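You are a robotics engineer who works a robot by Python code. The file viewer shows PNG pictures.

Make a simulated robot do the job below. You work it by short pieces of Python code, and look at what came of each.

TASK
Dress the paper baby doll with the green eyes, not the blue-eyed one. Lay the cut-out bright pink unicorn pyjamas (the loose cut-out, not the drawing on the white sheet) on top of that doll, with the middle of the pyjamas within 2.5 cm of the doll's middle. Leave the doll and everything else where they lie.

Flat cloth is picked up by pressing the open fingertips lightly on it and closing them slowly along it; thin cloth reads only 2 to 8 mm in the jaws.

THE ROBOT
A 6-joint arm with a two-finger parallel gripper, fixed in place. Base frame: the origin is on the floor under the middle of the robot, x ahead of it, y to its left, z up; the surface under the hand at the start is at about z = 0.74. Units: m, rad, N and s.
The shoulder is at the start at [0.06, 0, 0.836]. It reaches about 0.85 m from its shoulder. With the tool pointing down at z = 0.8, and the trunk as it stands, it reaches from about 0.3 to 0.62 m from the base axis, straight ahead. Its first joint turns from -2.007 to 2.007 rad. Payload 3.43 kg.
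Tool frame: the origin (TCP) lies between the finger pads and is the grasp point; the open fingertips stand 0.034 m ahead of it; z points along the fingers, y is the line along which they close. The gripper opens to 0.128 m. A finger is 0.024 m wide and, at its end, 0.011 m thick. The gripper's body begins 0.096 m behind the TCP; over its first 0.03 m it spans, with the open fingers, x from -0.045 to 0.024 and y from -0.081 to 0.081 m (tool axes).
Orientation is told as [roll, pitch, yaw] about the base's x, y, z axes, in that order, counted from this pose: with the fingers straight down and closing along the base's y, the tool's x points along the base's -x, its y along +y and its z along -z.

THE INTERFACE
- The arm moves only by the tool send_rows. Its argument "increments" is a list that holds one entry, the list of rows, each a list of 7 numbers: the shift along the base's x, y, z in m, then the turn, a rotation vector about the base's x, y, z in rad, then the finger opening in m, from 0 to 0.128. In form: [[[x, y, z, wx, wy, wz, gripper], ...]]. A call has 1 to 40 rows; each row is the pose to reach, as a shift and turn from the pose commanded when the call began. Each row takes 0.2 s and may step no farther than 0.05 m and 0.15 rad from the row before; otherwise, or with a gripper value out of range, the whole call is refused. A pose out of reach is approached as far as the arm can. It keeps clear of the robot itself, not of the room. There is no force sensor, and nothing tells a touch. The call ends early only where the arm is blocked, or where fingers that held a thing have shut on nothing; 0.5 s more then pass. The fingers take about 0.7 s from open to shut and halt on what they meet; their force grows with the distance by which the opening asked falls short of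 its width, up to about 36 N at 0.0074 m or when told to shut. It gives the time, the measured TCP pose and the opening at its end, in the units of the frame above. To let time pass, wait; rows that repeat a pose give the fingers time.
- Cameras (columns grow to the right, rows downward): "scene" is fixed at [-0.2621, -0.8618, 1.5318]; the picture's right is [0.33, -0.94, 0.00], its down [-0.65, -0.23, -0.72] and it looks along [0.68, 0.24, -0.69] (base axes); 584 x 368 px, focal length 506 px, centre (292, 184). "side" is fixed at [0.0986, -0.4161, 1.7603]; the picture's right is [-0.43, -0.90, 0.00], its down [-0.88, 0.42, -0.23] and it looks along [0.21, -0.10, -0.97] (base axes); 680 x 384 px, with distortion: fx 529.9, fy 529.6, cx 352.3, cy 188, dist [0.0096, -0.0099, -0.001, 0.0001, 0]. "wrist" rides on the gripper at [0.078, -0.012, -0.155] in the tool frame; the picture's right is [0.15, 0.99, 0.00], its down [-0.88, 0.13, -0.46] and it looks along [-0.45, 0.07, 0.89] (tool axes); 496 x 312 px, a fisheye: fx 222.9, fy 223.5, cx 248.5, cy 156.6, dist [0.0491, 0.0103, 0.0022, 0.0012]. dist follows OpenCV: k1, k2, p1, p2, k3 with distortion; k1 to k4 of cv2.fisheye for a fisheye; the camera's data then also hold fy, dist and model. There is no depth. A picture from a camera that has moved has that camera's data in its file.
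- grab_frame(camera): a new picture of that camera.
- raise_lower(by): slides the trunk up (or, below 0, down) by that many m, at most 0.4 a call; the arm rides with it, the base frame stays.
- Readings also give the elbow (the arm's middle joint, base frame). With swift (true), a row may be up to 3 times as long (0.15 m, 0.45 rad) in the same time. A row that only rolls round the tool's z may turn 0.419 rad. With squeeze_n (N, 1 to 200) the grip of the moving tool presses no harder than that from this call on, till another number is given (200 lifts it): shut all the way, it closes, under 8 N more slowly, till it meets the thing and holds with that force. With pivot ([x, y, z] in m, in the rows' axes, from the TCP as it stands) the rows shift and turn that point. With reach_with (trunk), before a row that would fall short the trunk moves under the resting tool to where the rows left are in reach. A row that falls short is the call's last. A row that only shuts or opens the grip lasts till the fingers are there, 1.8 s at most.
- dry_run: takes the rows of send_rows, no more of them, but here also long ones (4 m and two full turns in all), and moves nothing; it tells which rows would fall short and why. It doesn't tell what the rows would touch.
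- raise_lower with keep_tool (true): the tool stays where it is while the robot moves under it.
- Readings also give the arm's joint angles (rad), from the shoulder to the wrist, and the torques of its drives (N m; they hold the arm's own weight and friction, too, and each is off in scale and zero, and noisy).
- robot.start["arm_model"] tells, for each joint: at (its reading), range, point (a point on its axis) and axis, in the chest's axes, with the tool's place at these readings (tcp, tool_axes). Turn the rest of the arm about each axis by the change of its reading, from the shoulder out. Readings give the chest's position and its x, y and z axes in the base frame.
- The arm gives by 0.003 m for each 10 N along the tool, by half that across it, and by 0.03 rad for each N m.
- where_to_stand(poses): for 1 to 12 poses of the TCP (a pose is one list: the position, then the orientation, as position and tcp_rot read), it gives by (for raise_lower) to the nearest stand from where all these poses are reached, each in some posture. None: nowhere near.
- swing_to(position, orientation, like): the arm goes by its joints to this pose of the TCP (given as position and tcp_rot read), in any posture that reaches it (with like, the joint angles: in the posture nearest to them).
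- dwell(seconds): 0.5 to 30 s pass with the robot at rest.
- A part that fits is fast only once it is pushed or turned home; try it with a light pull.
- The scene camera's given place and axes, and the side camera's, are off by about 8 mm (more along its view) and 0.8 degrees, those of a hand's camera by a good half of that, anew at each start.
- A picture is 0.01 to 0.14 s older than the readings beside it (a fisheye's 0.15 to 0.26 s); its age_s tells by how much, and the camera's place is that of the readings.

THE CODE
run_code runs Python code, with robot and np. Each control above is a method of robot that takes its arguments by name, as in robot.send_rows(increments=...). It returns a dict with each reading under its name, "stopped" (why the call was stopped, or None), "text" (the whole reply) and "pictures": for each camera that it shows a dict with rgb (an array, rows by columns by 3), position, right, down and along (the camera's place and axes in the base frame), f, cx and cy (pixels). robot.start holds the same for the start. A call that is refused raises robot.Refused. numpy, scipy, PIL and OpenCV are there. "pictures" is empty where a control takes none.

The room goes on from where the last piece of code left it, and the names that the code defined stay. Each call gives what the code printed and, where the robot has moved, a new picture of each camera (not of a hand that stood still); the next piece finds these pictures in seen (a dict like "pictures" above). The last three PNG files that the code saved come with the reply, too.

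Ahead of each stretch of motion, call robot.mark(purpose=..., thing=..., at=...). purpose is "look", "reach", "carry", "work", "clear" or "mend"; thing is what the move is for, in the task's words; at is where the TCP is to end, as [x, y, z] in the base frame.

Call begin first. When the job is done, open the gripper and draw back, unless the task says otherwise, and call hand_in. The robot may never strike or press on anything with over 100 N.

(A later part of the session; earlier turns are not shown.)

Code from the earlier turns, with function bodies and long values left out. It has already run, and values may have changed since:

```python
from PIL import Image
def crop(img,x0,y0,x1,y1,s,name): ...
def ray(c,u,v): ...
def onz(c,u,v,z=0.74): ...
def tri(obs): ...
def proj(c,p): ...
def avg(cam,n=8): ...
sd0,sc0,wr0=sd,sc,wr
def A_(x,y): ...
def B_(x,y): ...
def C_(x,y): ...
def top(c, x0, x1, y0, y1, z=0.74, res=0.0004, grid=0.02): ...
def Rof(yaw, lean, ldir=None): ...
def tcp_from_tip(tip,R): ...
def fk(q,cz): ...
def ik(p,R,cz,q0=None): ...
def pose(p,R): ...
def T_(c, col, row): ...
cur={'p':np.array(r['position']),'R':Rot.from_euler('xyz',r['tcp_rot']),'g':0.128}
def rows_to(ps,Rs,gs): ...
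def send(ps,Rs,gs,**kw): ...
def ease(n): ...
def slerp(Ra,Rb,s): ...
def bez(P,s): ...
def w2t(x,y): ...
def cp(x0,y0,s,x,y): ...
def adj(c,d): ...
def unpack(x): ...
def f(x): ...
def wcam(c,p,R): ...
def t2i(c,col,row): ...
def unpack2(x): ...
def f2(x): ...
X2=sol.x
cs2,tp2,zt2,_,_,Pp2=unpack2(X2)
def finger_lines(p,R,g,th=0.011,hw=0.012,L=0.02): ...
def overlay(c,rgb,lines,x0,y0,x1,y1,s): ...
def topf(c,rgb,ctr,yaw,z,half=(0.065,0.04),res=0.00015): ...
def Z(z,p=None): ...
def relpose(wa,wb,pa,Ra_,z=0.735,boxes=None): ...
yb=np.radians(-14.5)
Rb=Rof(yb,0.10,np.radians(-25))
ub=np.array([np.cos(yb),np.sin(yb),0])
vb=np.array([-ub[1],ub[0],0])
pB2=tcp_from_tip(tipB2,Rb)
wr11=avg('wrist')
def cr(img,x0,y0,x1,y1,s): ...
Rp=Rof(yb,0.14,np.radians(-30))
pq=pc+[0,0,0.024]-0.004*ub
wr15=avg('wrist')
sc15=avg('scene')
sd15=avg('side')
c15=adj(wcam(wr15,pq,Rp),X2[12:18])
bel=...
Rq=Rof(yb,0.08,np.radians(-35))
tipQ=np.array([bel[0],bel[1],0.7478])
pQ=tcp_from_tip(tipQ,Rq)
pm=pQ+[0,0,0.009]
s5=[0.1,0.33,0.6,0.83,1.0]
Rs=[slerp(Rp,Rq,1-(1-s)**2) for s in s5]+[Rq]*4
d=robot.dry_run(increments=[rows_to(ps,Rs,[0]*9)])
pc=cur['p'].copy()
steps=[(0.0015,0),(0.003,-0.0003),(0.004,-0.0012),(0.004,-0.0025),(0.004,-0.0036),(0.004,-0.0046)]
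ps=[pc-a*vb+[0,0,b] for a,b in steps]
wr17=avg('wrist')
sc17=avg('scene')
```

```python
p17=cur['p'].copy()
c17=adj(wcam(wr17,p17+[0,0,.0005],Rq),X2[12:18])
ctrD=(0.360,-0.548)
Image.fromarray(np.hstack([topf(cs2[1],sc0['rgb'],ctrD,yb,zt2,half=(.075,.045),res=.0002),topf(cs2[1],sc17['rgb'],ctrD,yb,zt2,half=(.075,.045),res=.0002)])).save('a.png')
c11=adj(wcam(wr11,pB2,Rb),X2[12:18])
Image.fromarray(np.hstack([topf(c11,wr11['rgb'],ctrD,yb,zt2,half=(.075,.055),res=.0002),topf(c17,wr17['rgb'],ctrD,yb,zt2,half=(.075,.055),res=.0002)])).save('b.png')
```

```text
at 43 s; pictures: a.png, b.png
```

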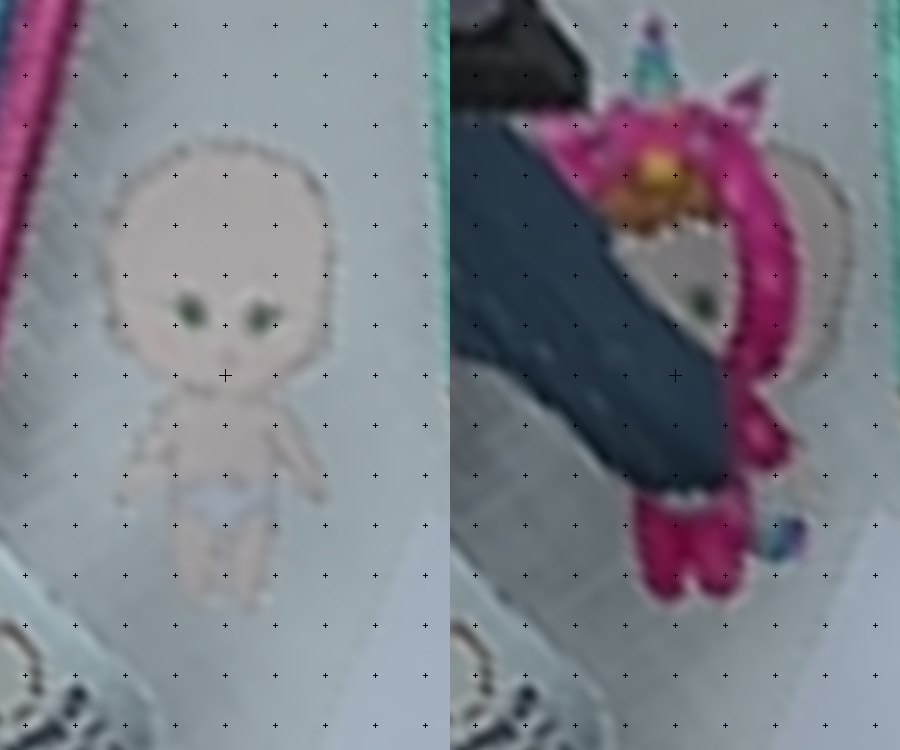

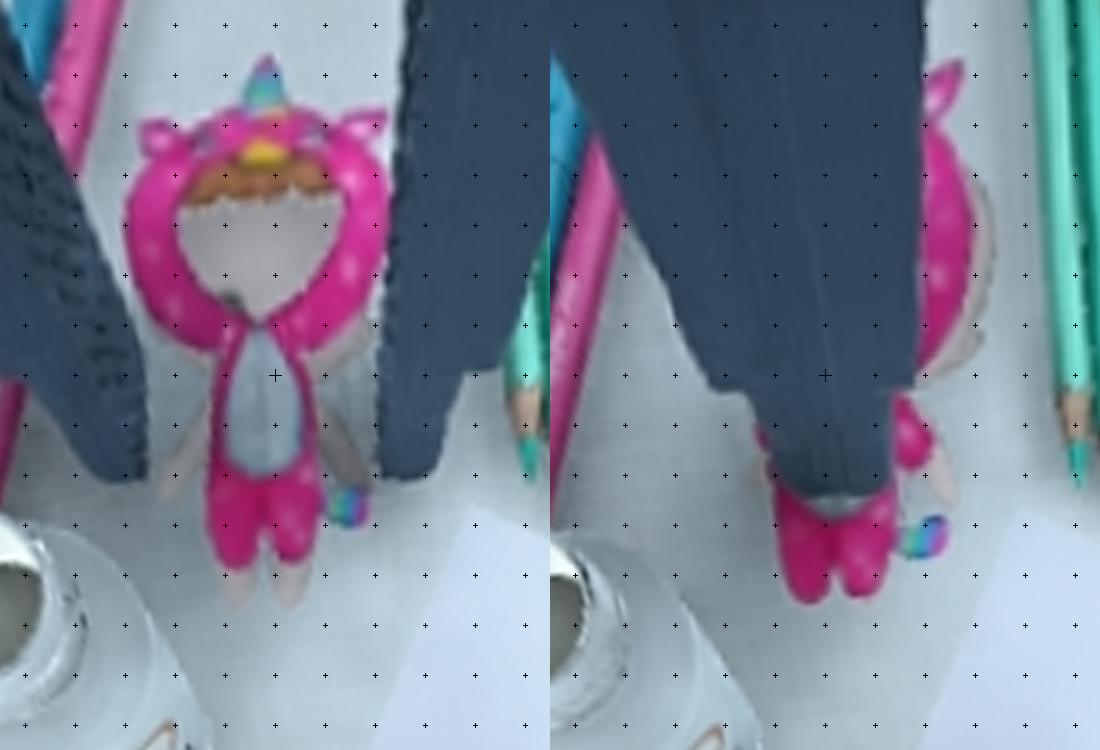

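```python
pc=cur['p'].copy();p18=pc+0.007*vb+[0,0,-0.0004]
robot.mark(purpose='mend',thing='paper baby doll with the green eyes',at=[float(x) for x in p18])
r18=send([pc+(p18-pc)*s for s in ease(4)],[Rq]*4,[0.0]*4)
wr18=avg('wrist');sc18=avg('scene')
c18=adj(wcam(wr18,p18+[0,0,.0008],Rq),X2[12:18])
Image.fromarray(np.hstack([topf(cs2[1],s_['rgb'],ctrD,yb,zt2,half=(.075,.045),res=.0002) for s_ in (sc0,sc18)])).save('a.png')
Image.fromarray(np.hstack([topf(c11,wr11['rgb'],ctrD,yb,zt2,half=(.075,.055),res=.0002),topf(c18,wr18['rgb'],ctrD,yb,zt2,half=(.075,.055),res=.0002)])).save('b.png')
```

```text
time_s: 44.1
position: [0.3421, -0.5371, 0.778]
tcp_rot: [-0.029, -0.077, -0.254]
gripper_width: 0.0
joint angles: [1.103, 1.244, 0.0, 0.665, 0.042, 1.161, -0.864]
joint torques: [-0.1, -17.56, -0.22, -3.6, 0.14, 0.02, -0.12]
elbow: [0.189, -0.262, 1.0974]
joints allow a turn about the tool's z of: [3.84, -2.094]
trunk travel left (down, up): [-0.716, 0.274]
chest position: [0.0001, 0.0007, 1.0348]
chest axes: [[1.0, 0.0, 0.0001], [0.0, 1.0, -0.0001], [-0.0001, 0.0001, 1.0]]
cmd [ 0.3426 -0.5382  0.7767] [-0.0281 -0.0749 -0.252 ] stopped None
at 44 s; pictures: scene, wrist, side, a.png, b.png
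```

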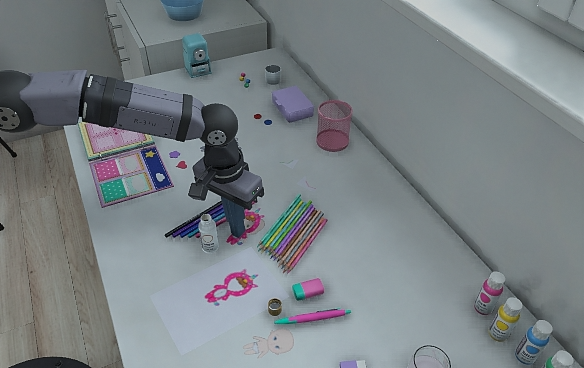

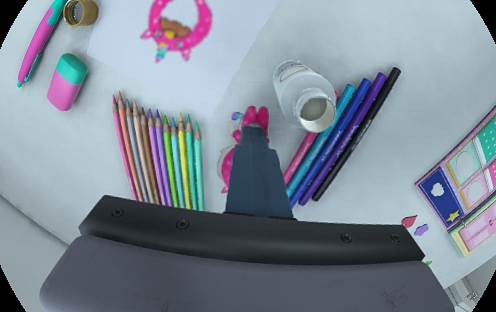

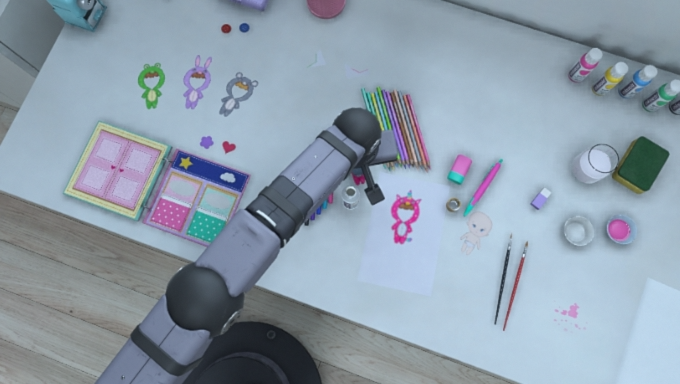

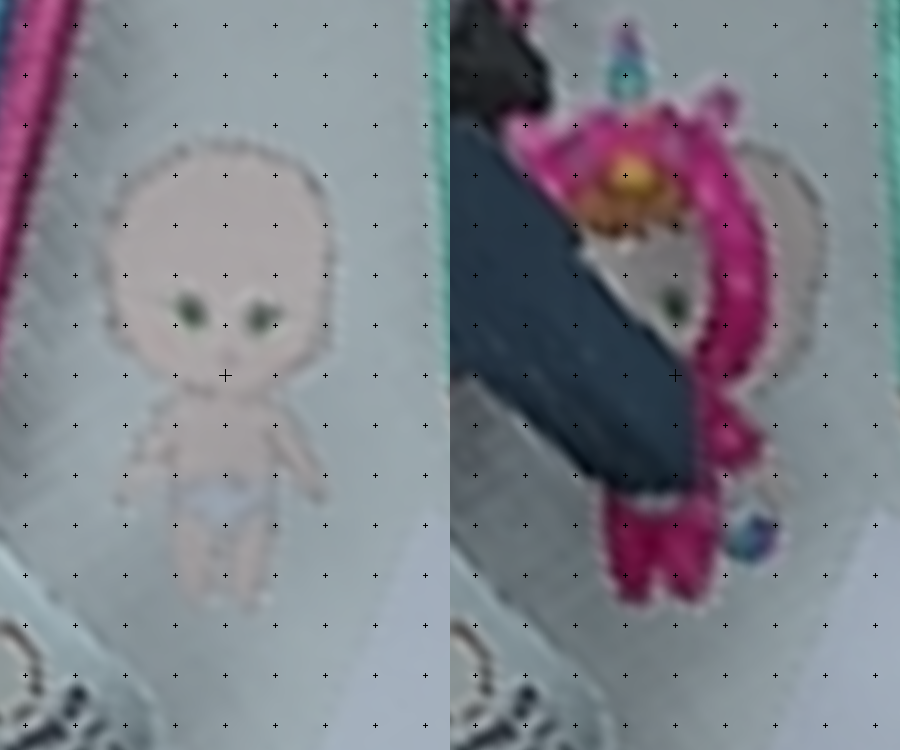

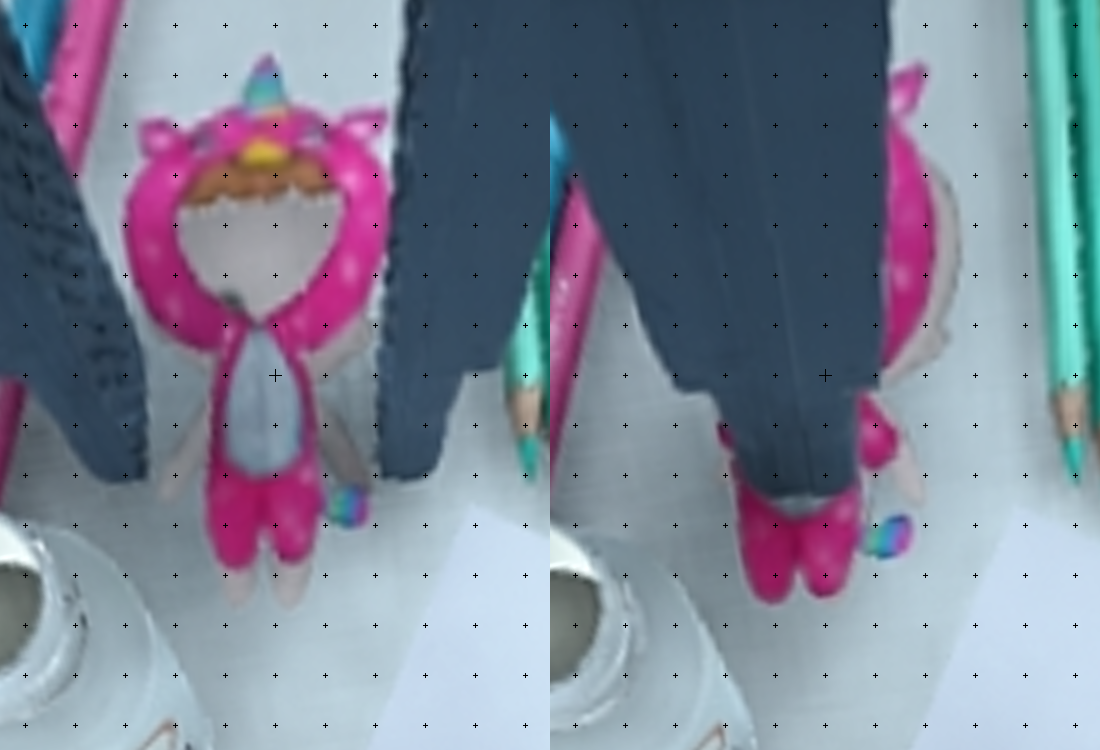

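```python
pc=cur['p'].copy();p19=pc+[0,0,0.06]+0.004*ub
robot.mark(purpose='clear',thing='cut-out bright pink unicorn pyjamas',at=[float(x) for x in p19])
dz=[0.002,0.005,0.01,0.018,0.029,0.042,0.053,0.06]
ps=[pc+[0,0,d]+0.004*ub*(d/0.06)**2 for d in dz]
r19=send(ps,[Rq]*8,[0,0,0,0,0,0.025,0.05,0.06])
wr19=avg('wrist');sc19=avg('scene');sd19=avg('side')
crop(wr19['rgb'],200,70,310,190,9,'a.png')
crop(sc19['rgb'],215,200,275,252,18,'b.png')
c19=adj(wcam(wr19,p19,Rq),X2[12:18])
Image.fromarray(np.hstack([topf(cs2[0],sd0['rgb'],ctrD,yb,zt2,half=(.075,.055),res=.0002),topf(c19,wr19['rgb'],ctrD,yb,zt2,half=(.075,.055),res=.0002)])).save('c.png')
```

```text
time_s: 46.1
position: [0.3472, -0.5374, 0.8374]
tcp_rot: [-0.03, -0.078, -0.254]
gripper_width: 0.0605
joint angles: [1.096, 1.173, 0.0, 0.609, 0.04, 1.285, -0.853]
joint torques: [-0.61, -18.05, -0.36, -3.95, 0.05, 0.07, -0.07]
elbow: [0.1882, -0.2567, 1.1193]
joints allow a turn about the tool's z of: [3.84, -2.094]
trunk travel left (down, up): [-0.716, 0.274]
chest position: [0.0001, 0.0007, 1.0348]
chest axes: [[1.0, 0.0, 0.0001], [0.0, 1.0, -0.0001], [-0.0001, 0.0001, 1.0]]
cmd [ 0.3465 -0.5392  0.8367] [-0.0281 -0.0749 -0.252 ] stopped None
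at 46 s; pictures: scene, wrist, side, a.png, b.png, c.png
```

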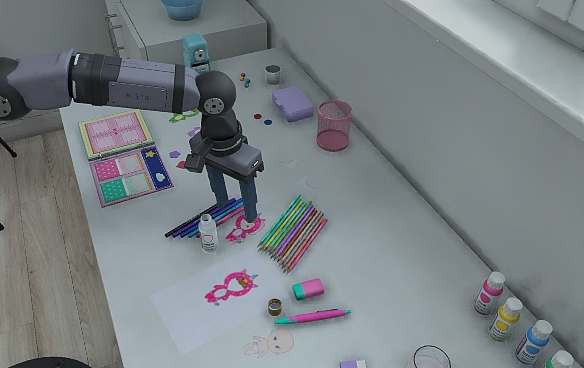

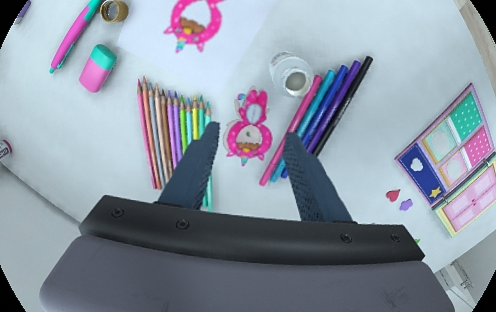

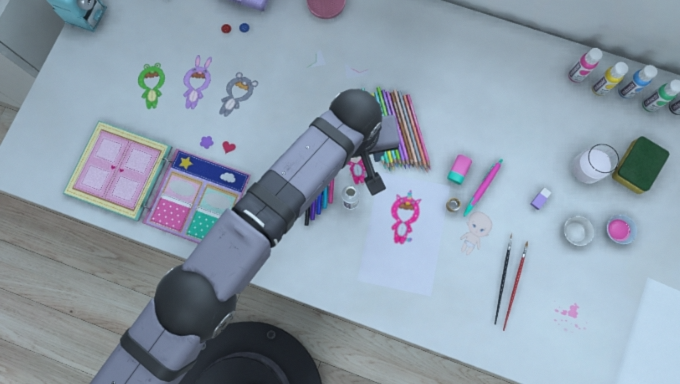

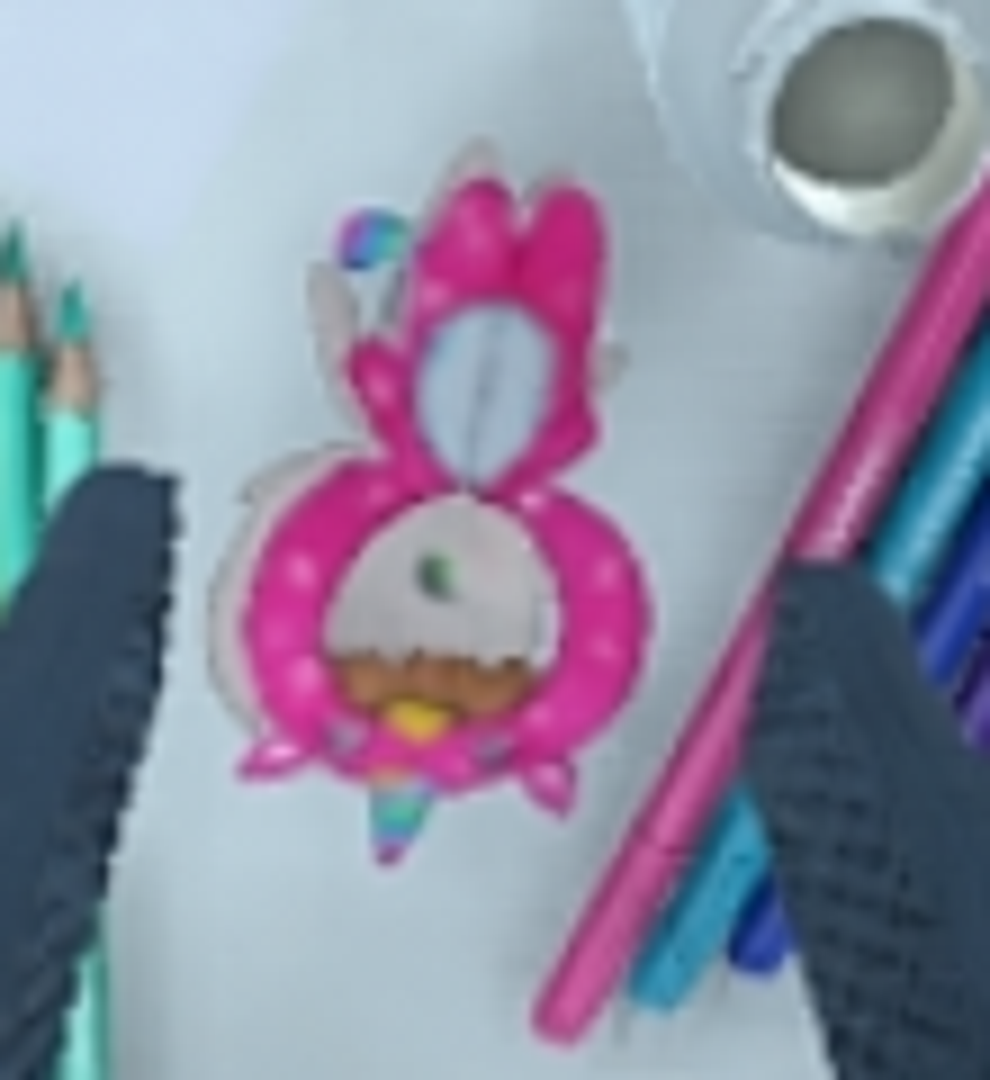

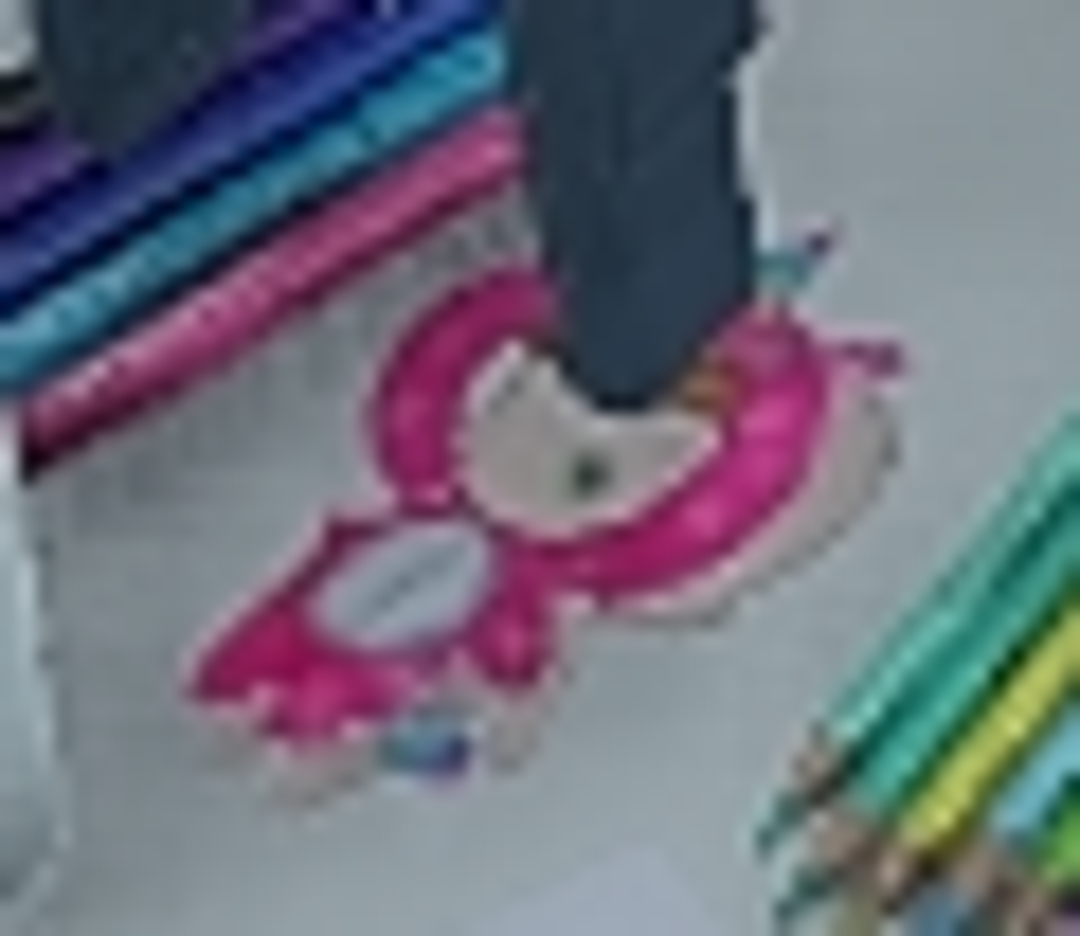

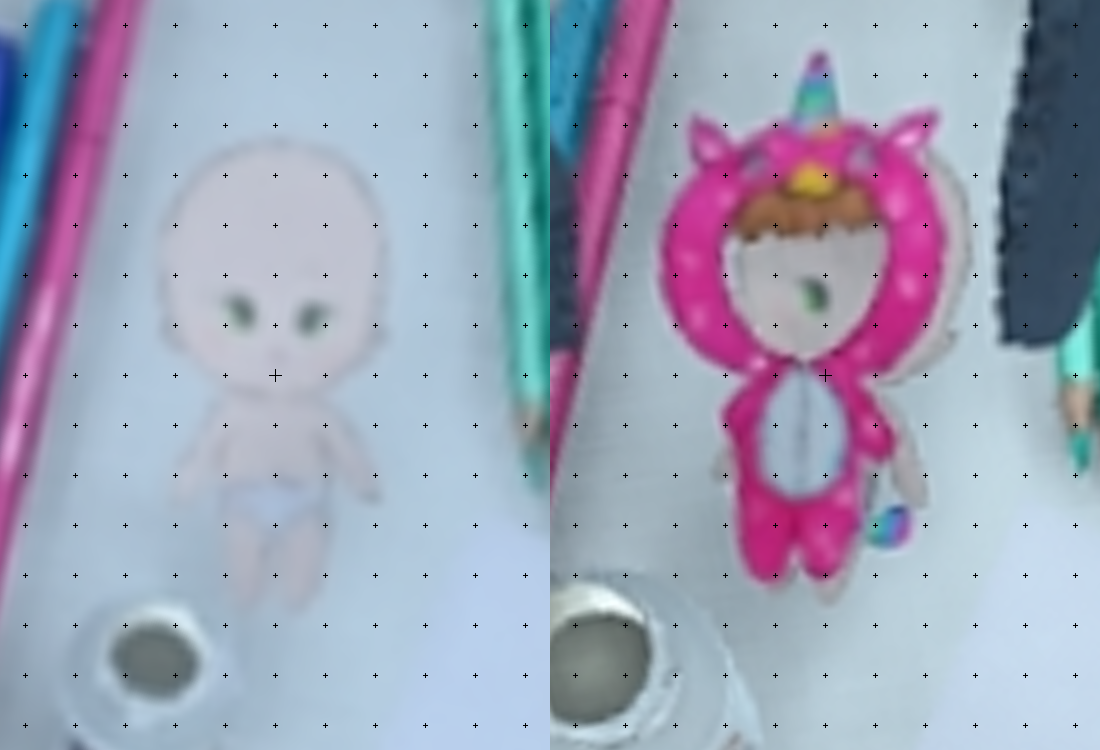

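```python
pc=cur['p'].copy();p20=np.array([0.42,-0.41,0.93])
robot.mark(purpose='clear',thing='cut-out bright pink unicorn pyjamas',at=[float(x) for x in p20])
ss=ease(9);ps=[bez([pc,pc+[0.02,0.01,0.075],p20],s) for s in ss];gs=[0.06+0.068*min(1,max(0,(s-0.2)/0.65)) for s in ss]
d=robot.dry_run(increments=[rows_to(ps,[Rq]*9,gs)]);print(d['text'])
if 'every row is in reach' in d['text']:
    r20=send(ps,[Rq]*9,gs)
    wr20=avg('wrist');sc20=avg('scene');sd20=avg('side')
    A=topf(cs2[0],sd0['rgb'],ctrD,yb,zt2,half=(.085,.06),res=.0002);B=topf(cs2[0],sd20['rgb'],ctrD,yb,zt2,half=(.085,.06),res=.0002)
    Image.fromarray(np.hstack([A,B])).save('a.png')
    a=sd0['rgb'].astype(float);b=sd20['rgb'].astype(float);b*=np.median(a/(b+1e-3),axis=(0,1))
    Image.fromarray(np.clip(abs(a-b)*4,0,255).astype(np.uint8)).resize((1360,768)).save('b.png')
    crop(sc20['rgb'],215,200,275,252,18,'c.png')
```

```text
every row is in reach
time_s: 48.3
position: [0.4211, -0.4098, 0.9304]
tcp_rot: [-0.029, -0.077, -0.252]
gripper_width: 0.1281
joint angles: [0.855, 0.733, 0.0, 1.124, 0.019, 1.204, -0.607]
joint torques: [0.19, -15.11, -0.14, -4.11, 0.17, 0.08, -0.15]
elbow: [0.2081, -0.1685, 1.2318]
joints allow a turn about the tool's z of: [3.491, -2.269]
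trunk travel left (down, up): [-0.716, 0.274]
chest position: [0.0002, 0.0006, 1.0348]
chest axes: [[1.0, 0.0, 0.0], [0.0, 1.0, 0.0], [0.0, 0.0, 1.0]]
cmd [ 0.42 -0.41  0.93] [-0.0281 -0.0749 -0.252 ] stopped None
at 48 s; pictures: scene, wrist, side, a.png, b.png, c.png
```

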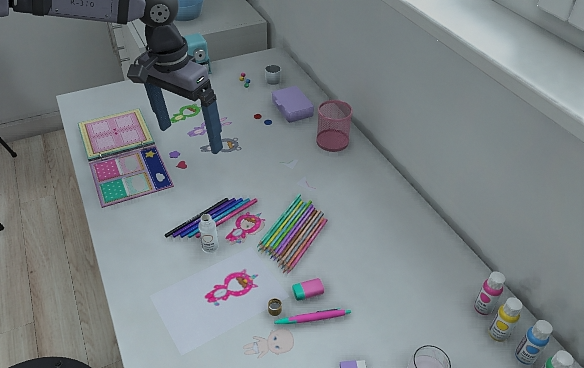

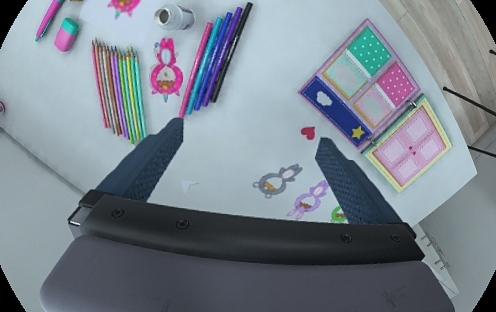

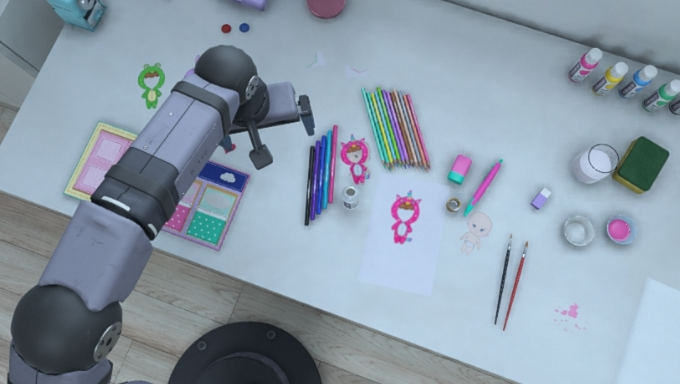

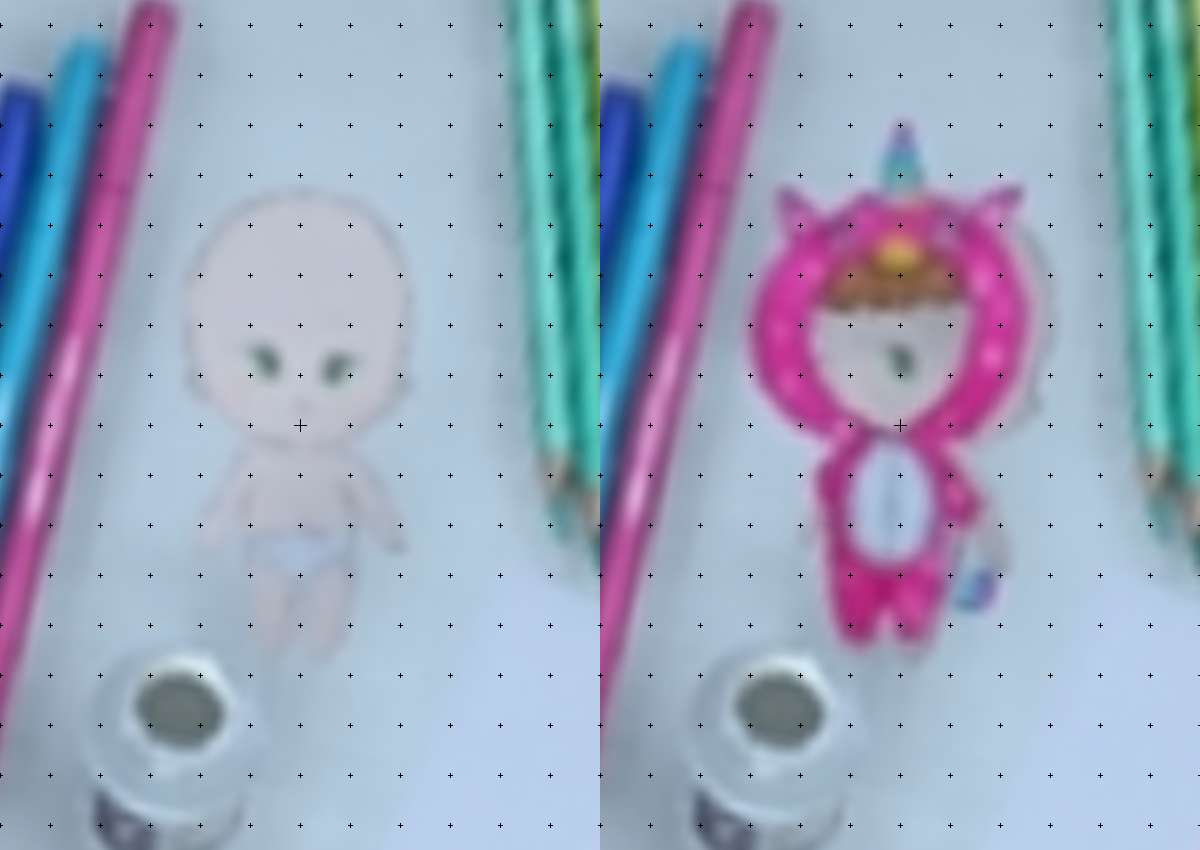

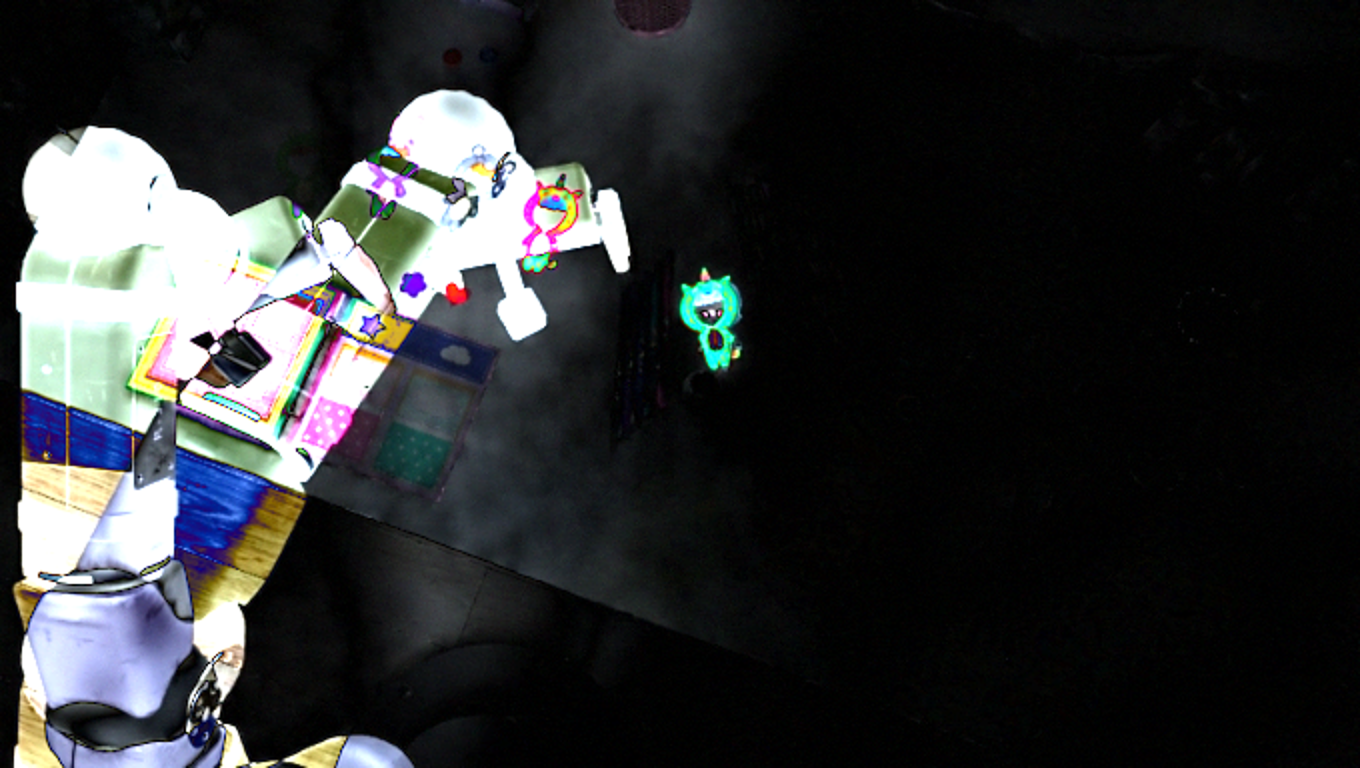

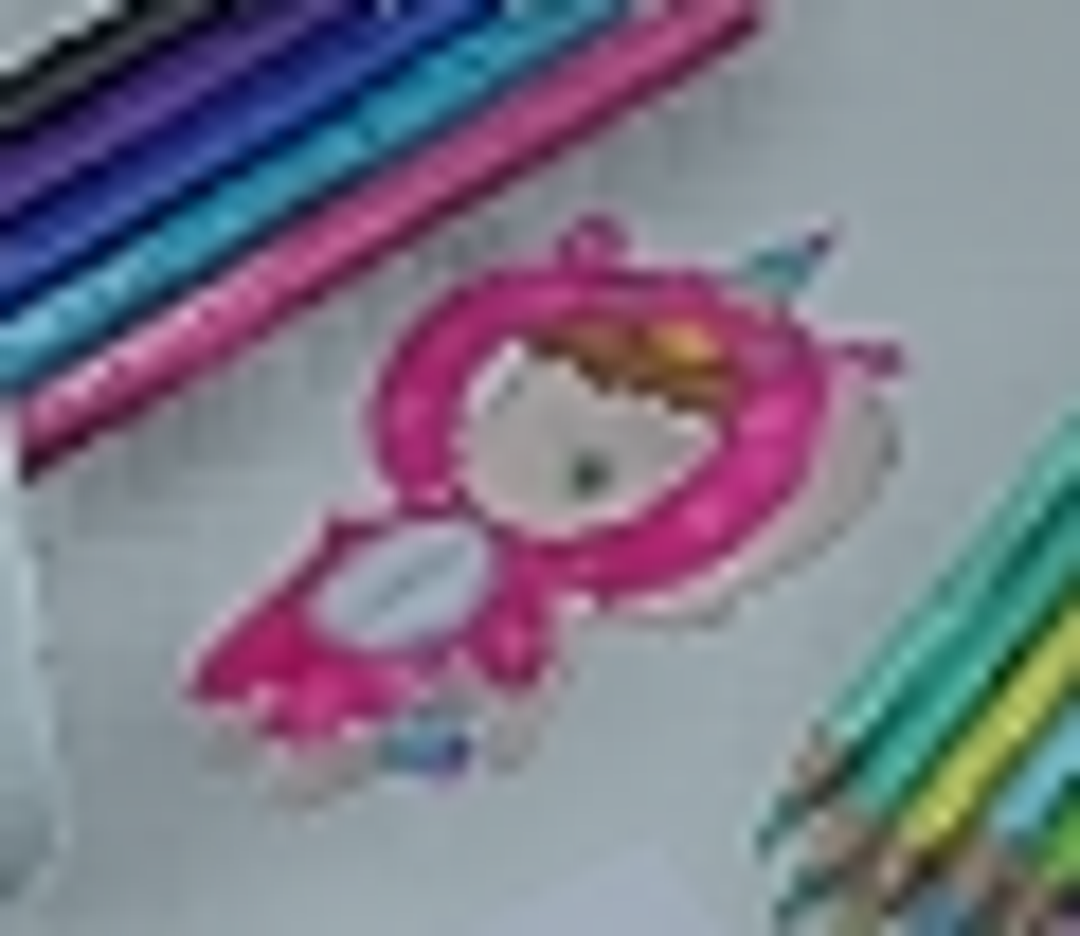

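Request:
hand_in()

```text
Handed in.
```

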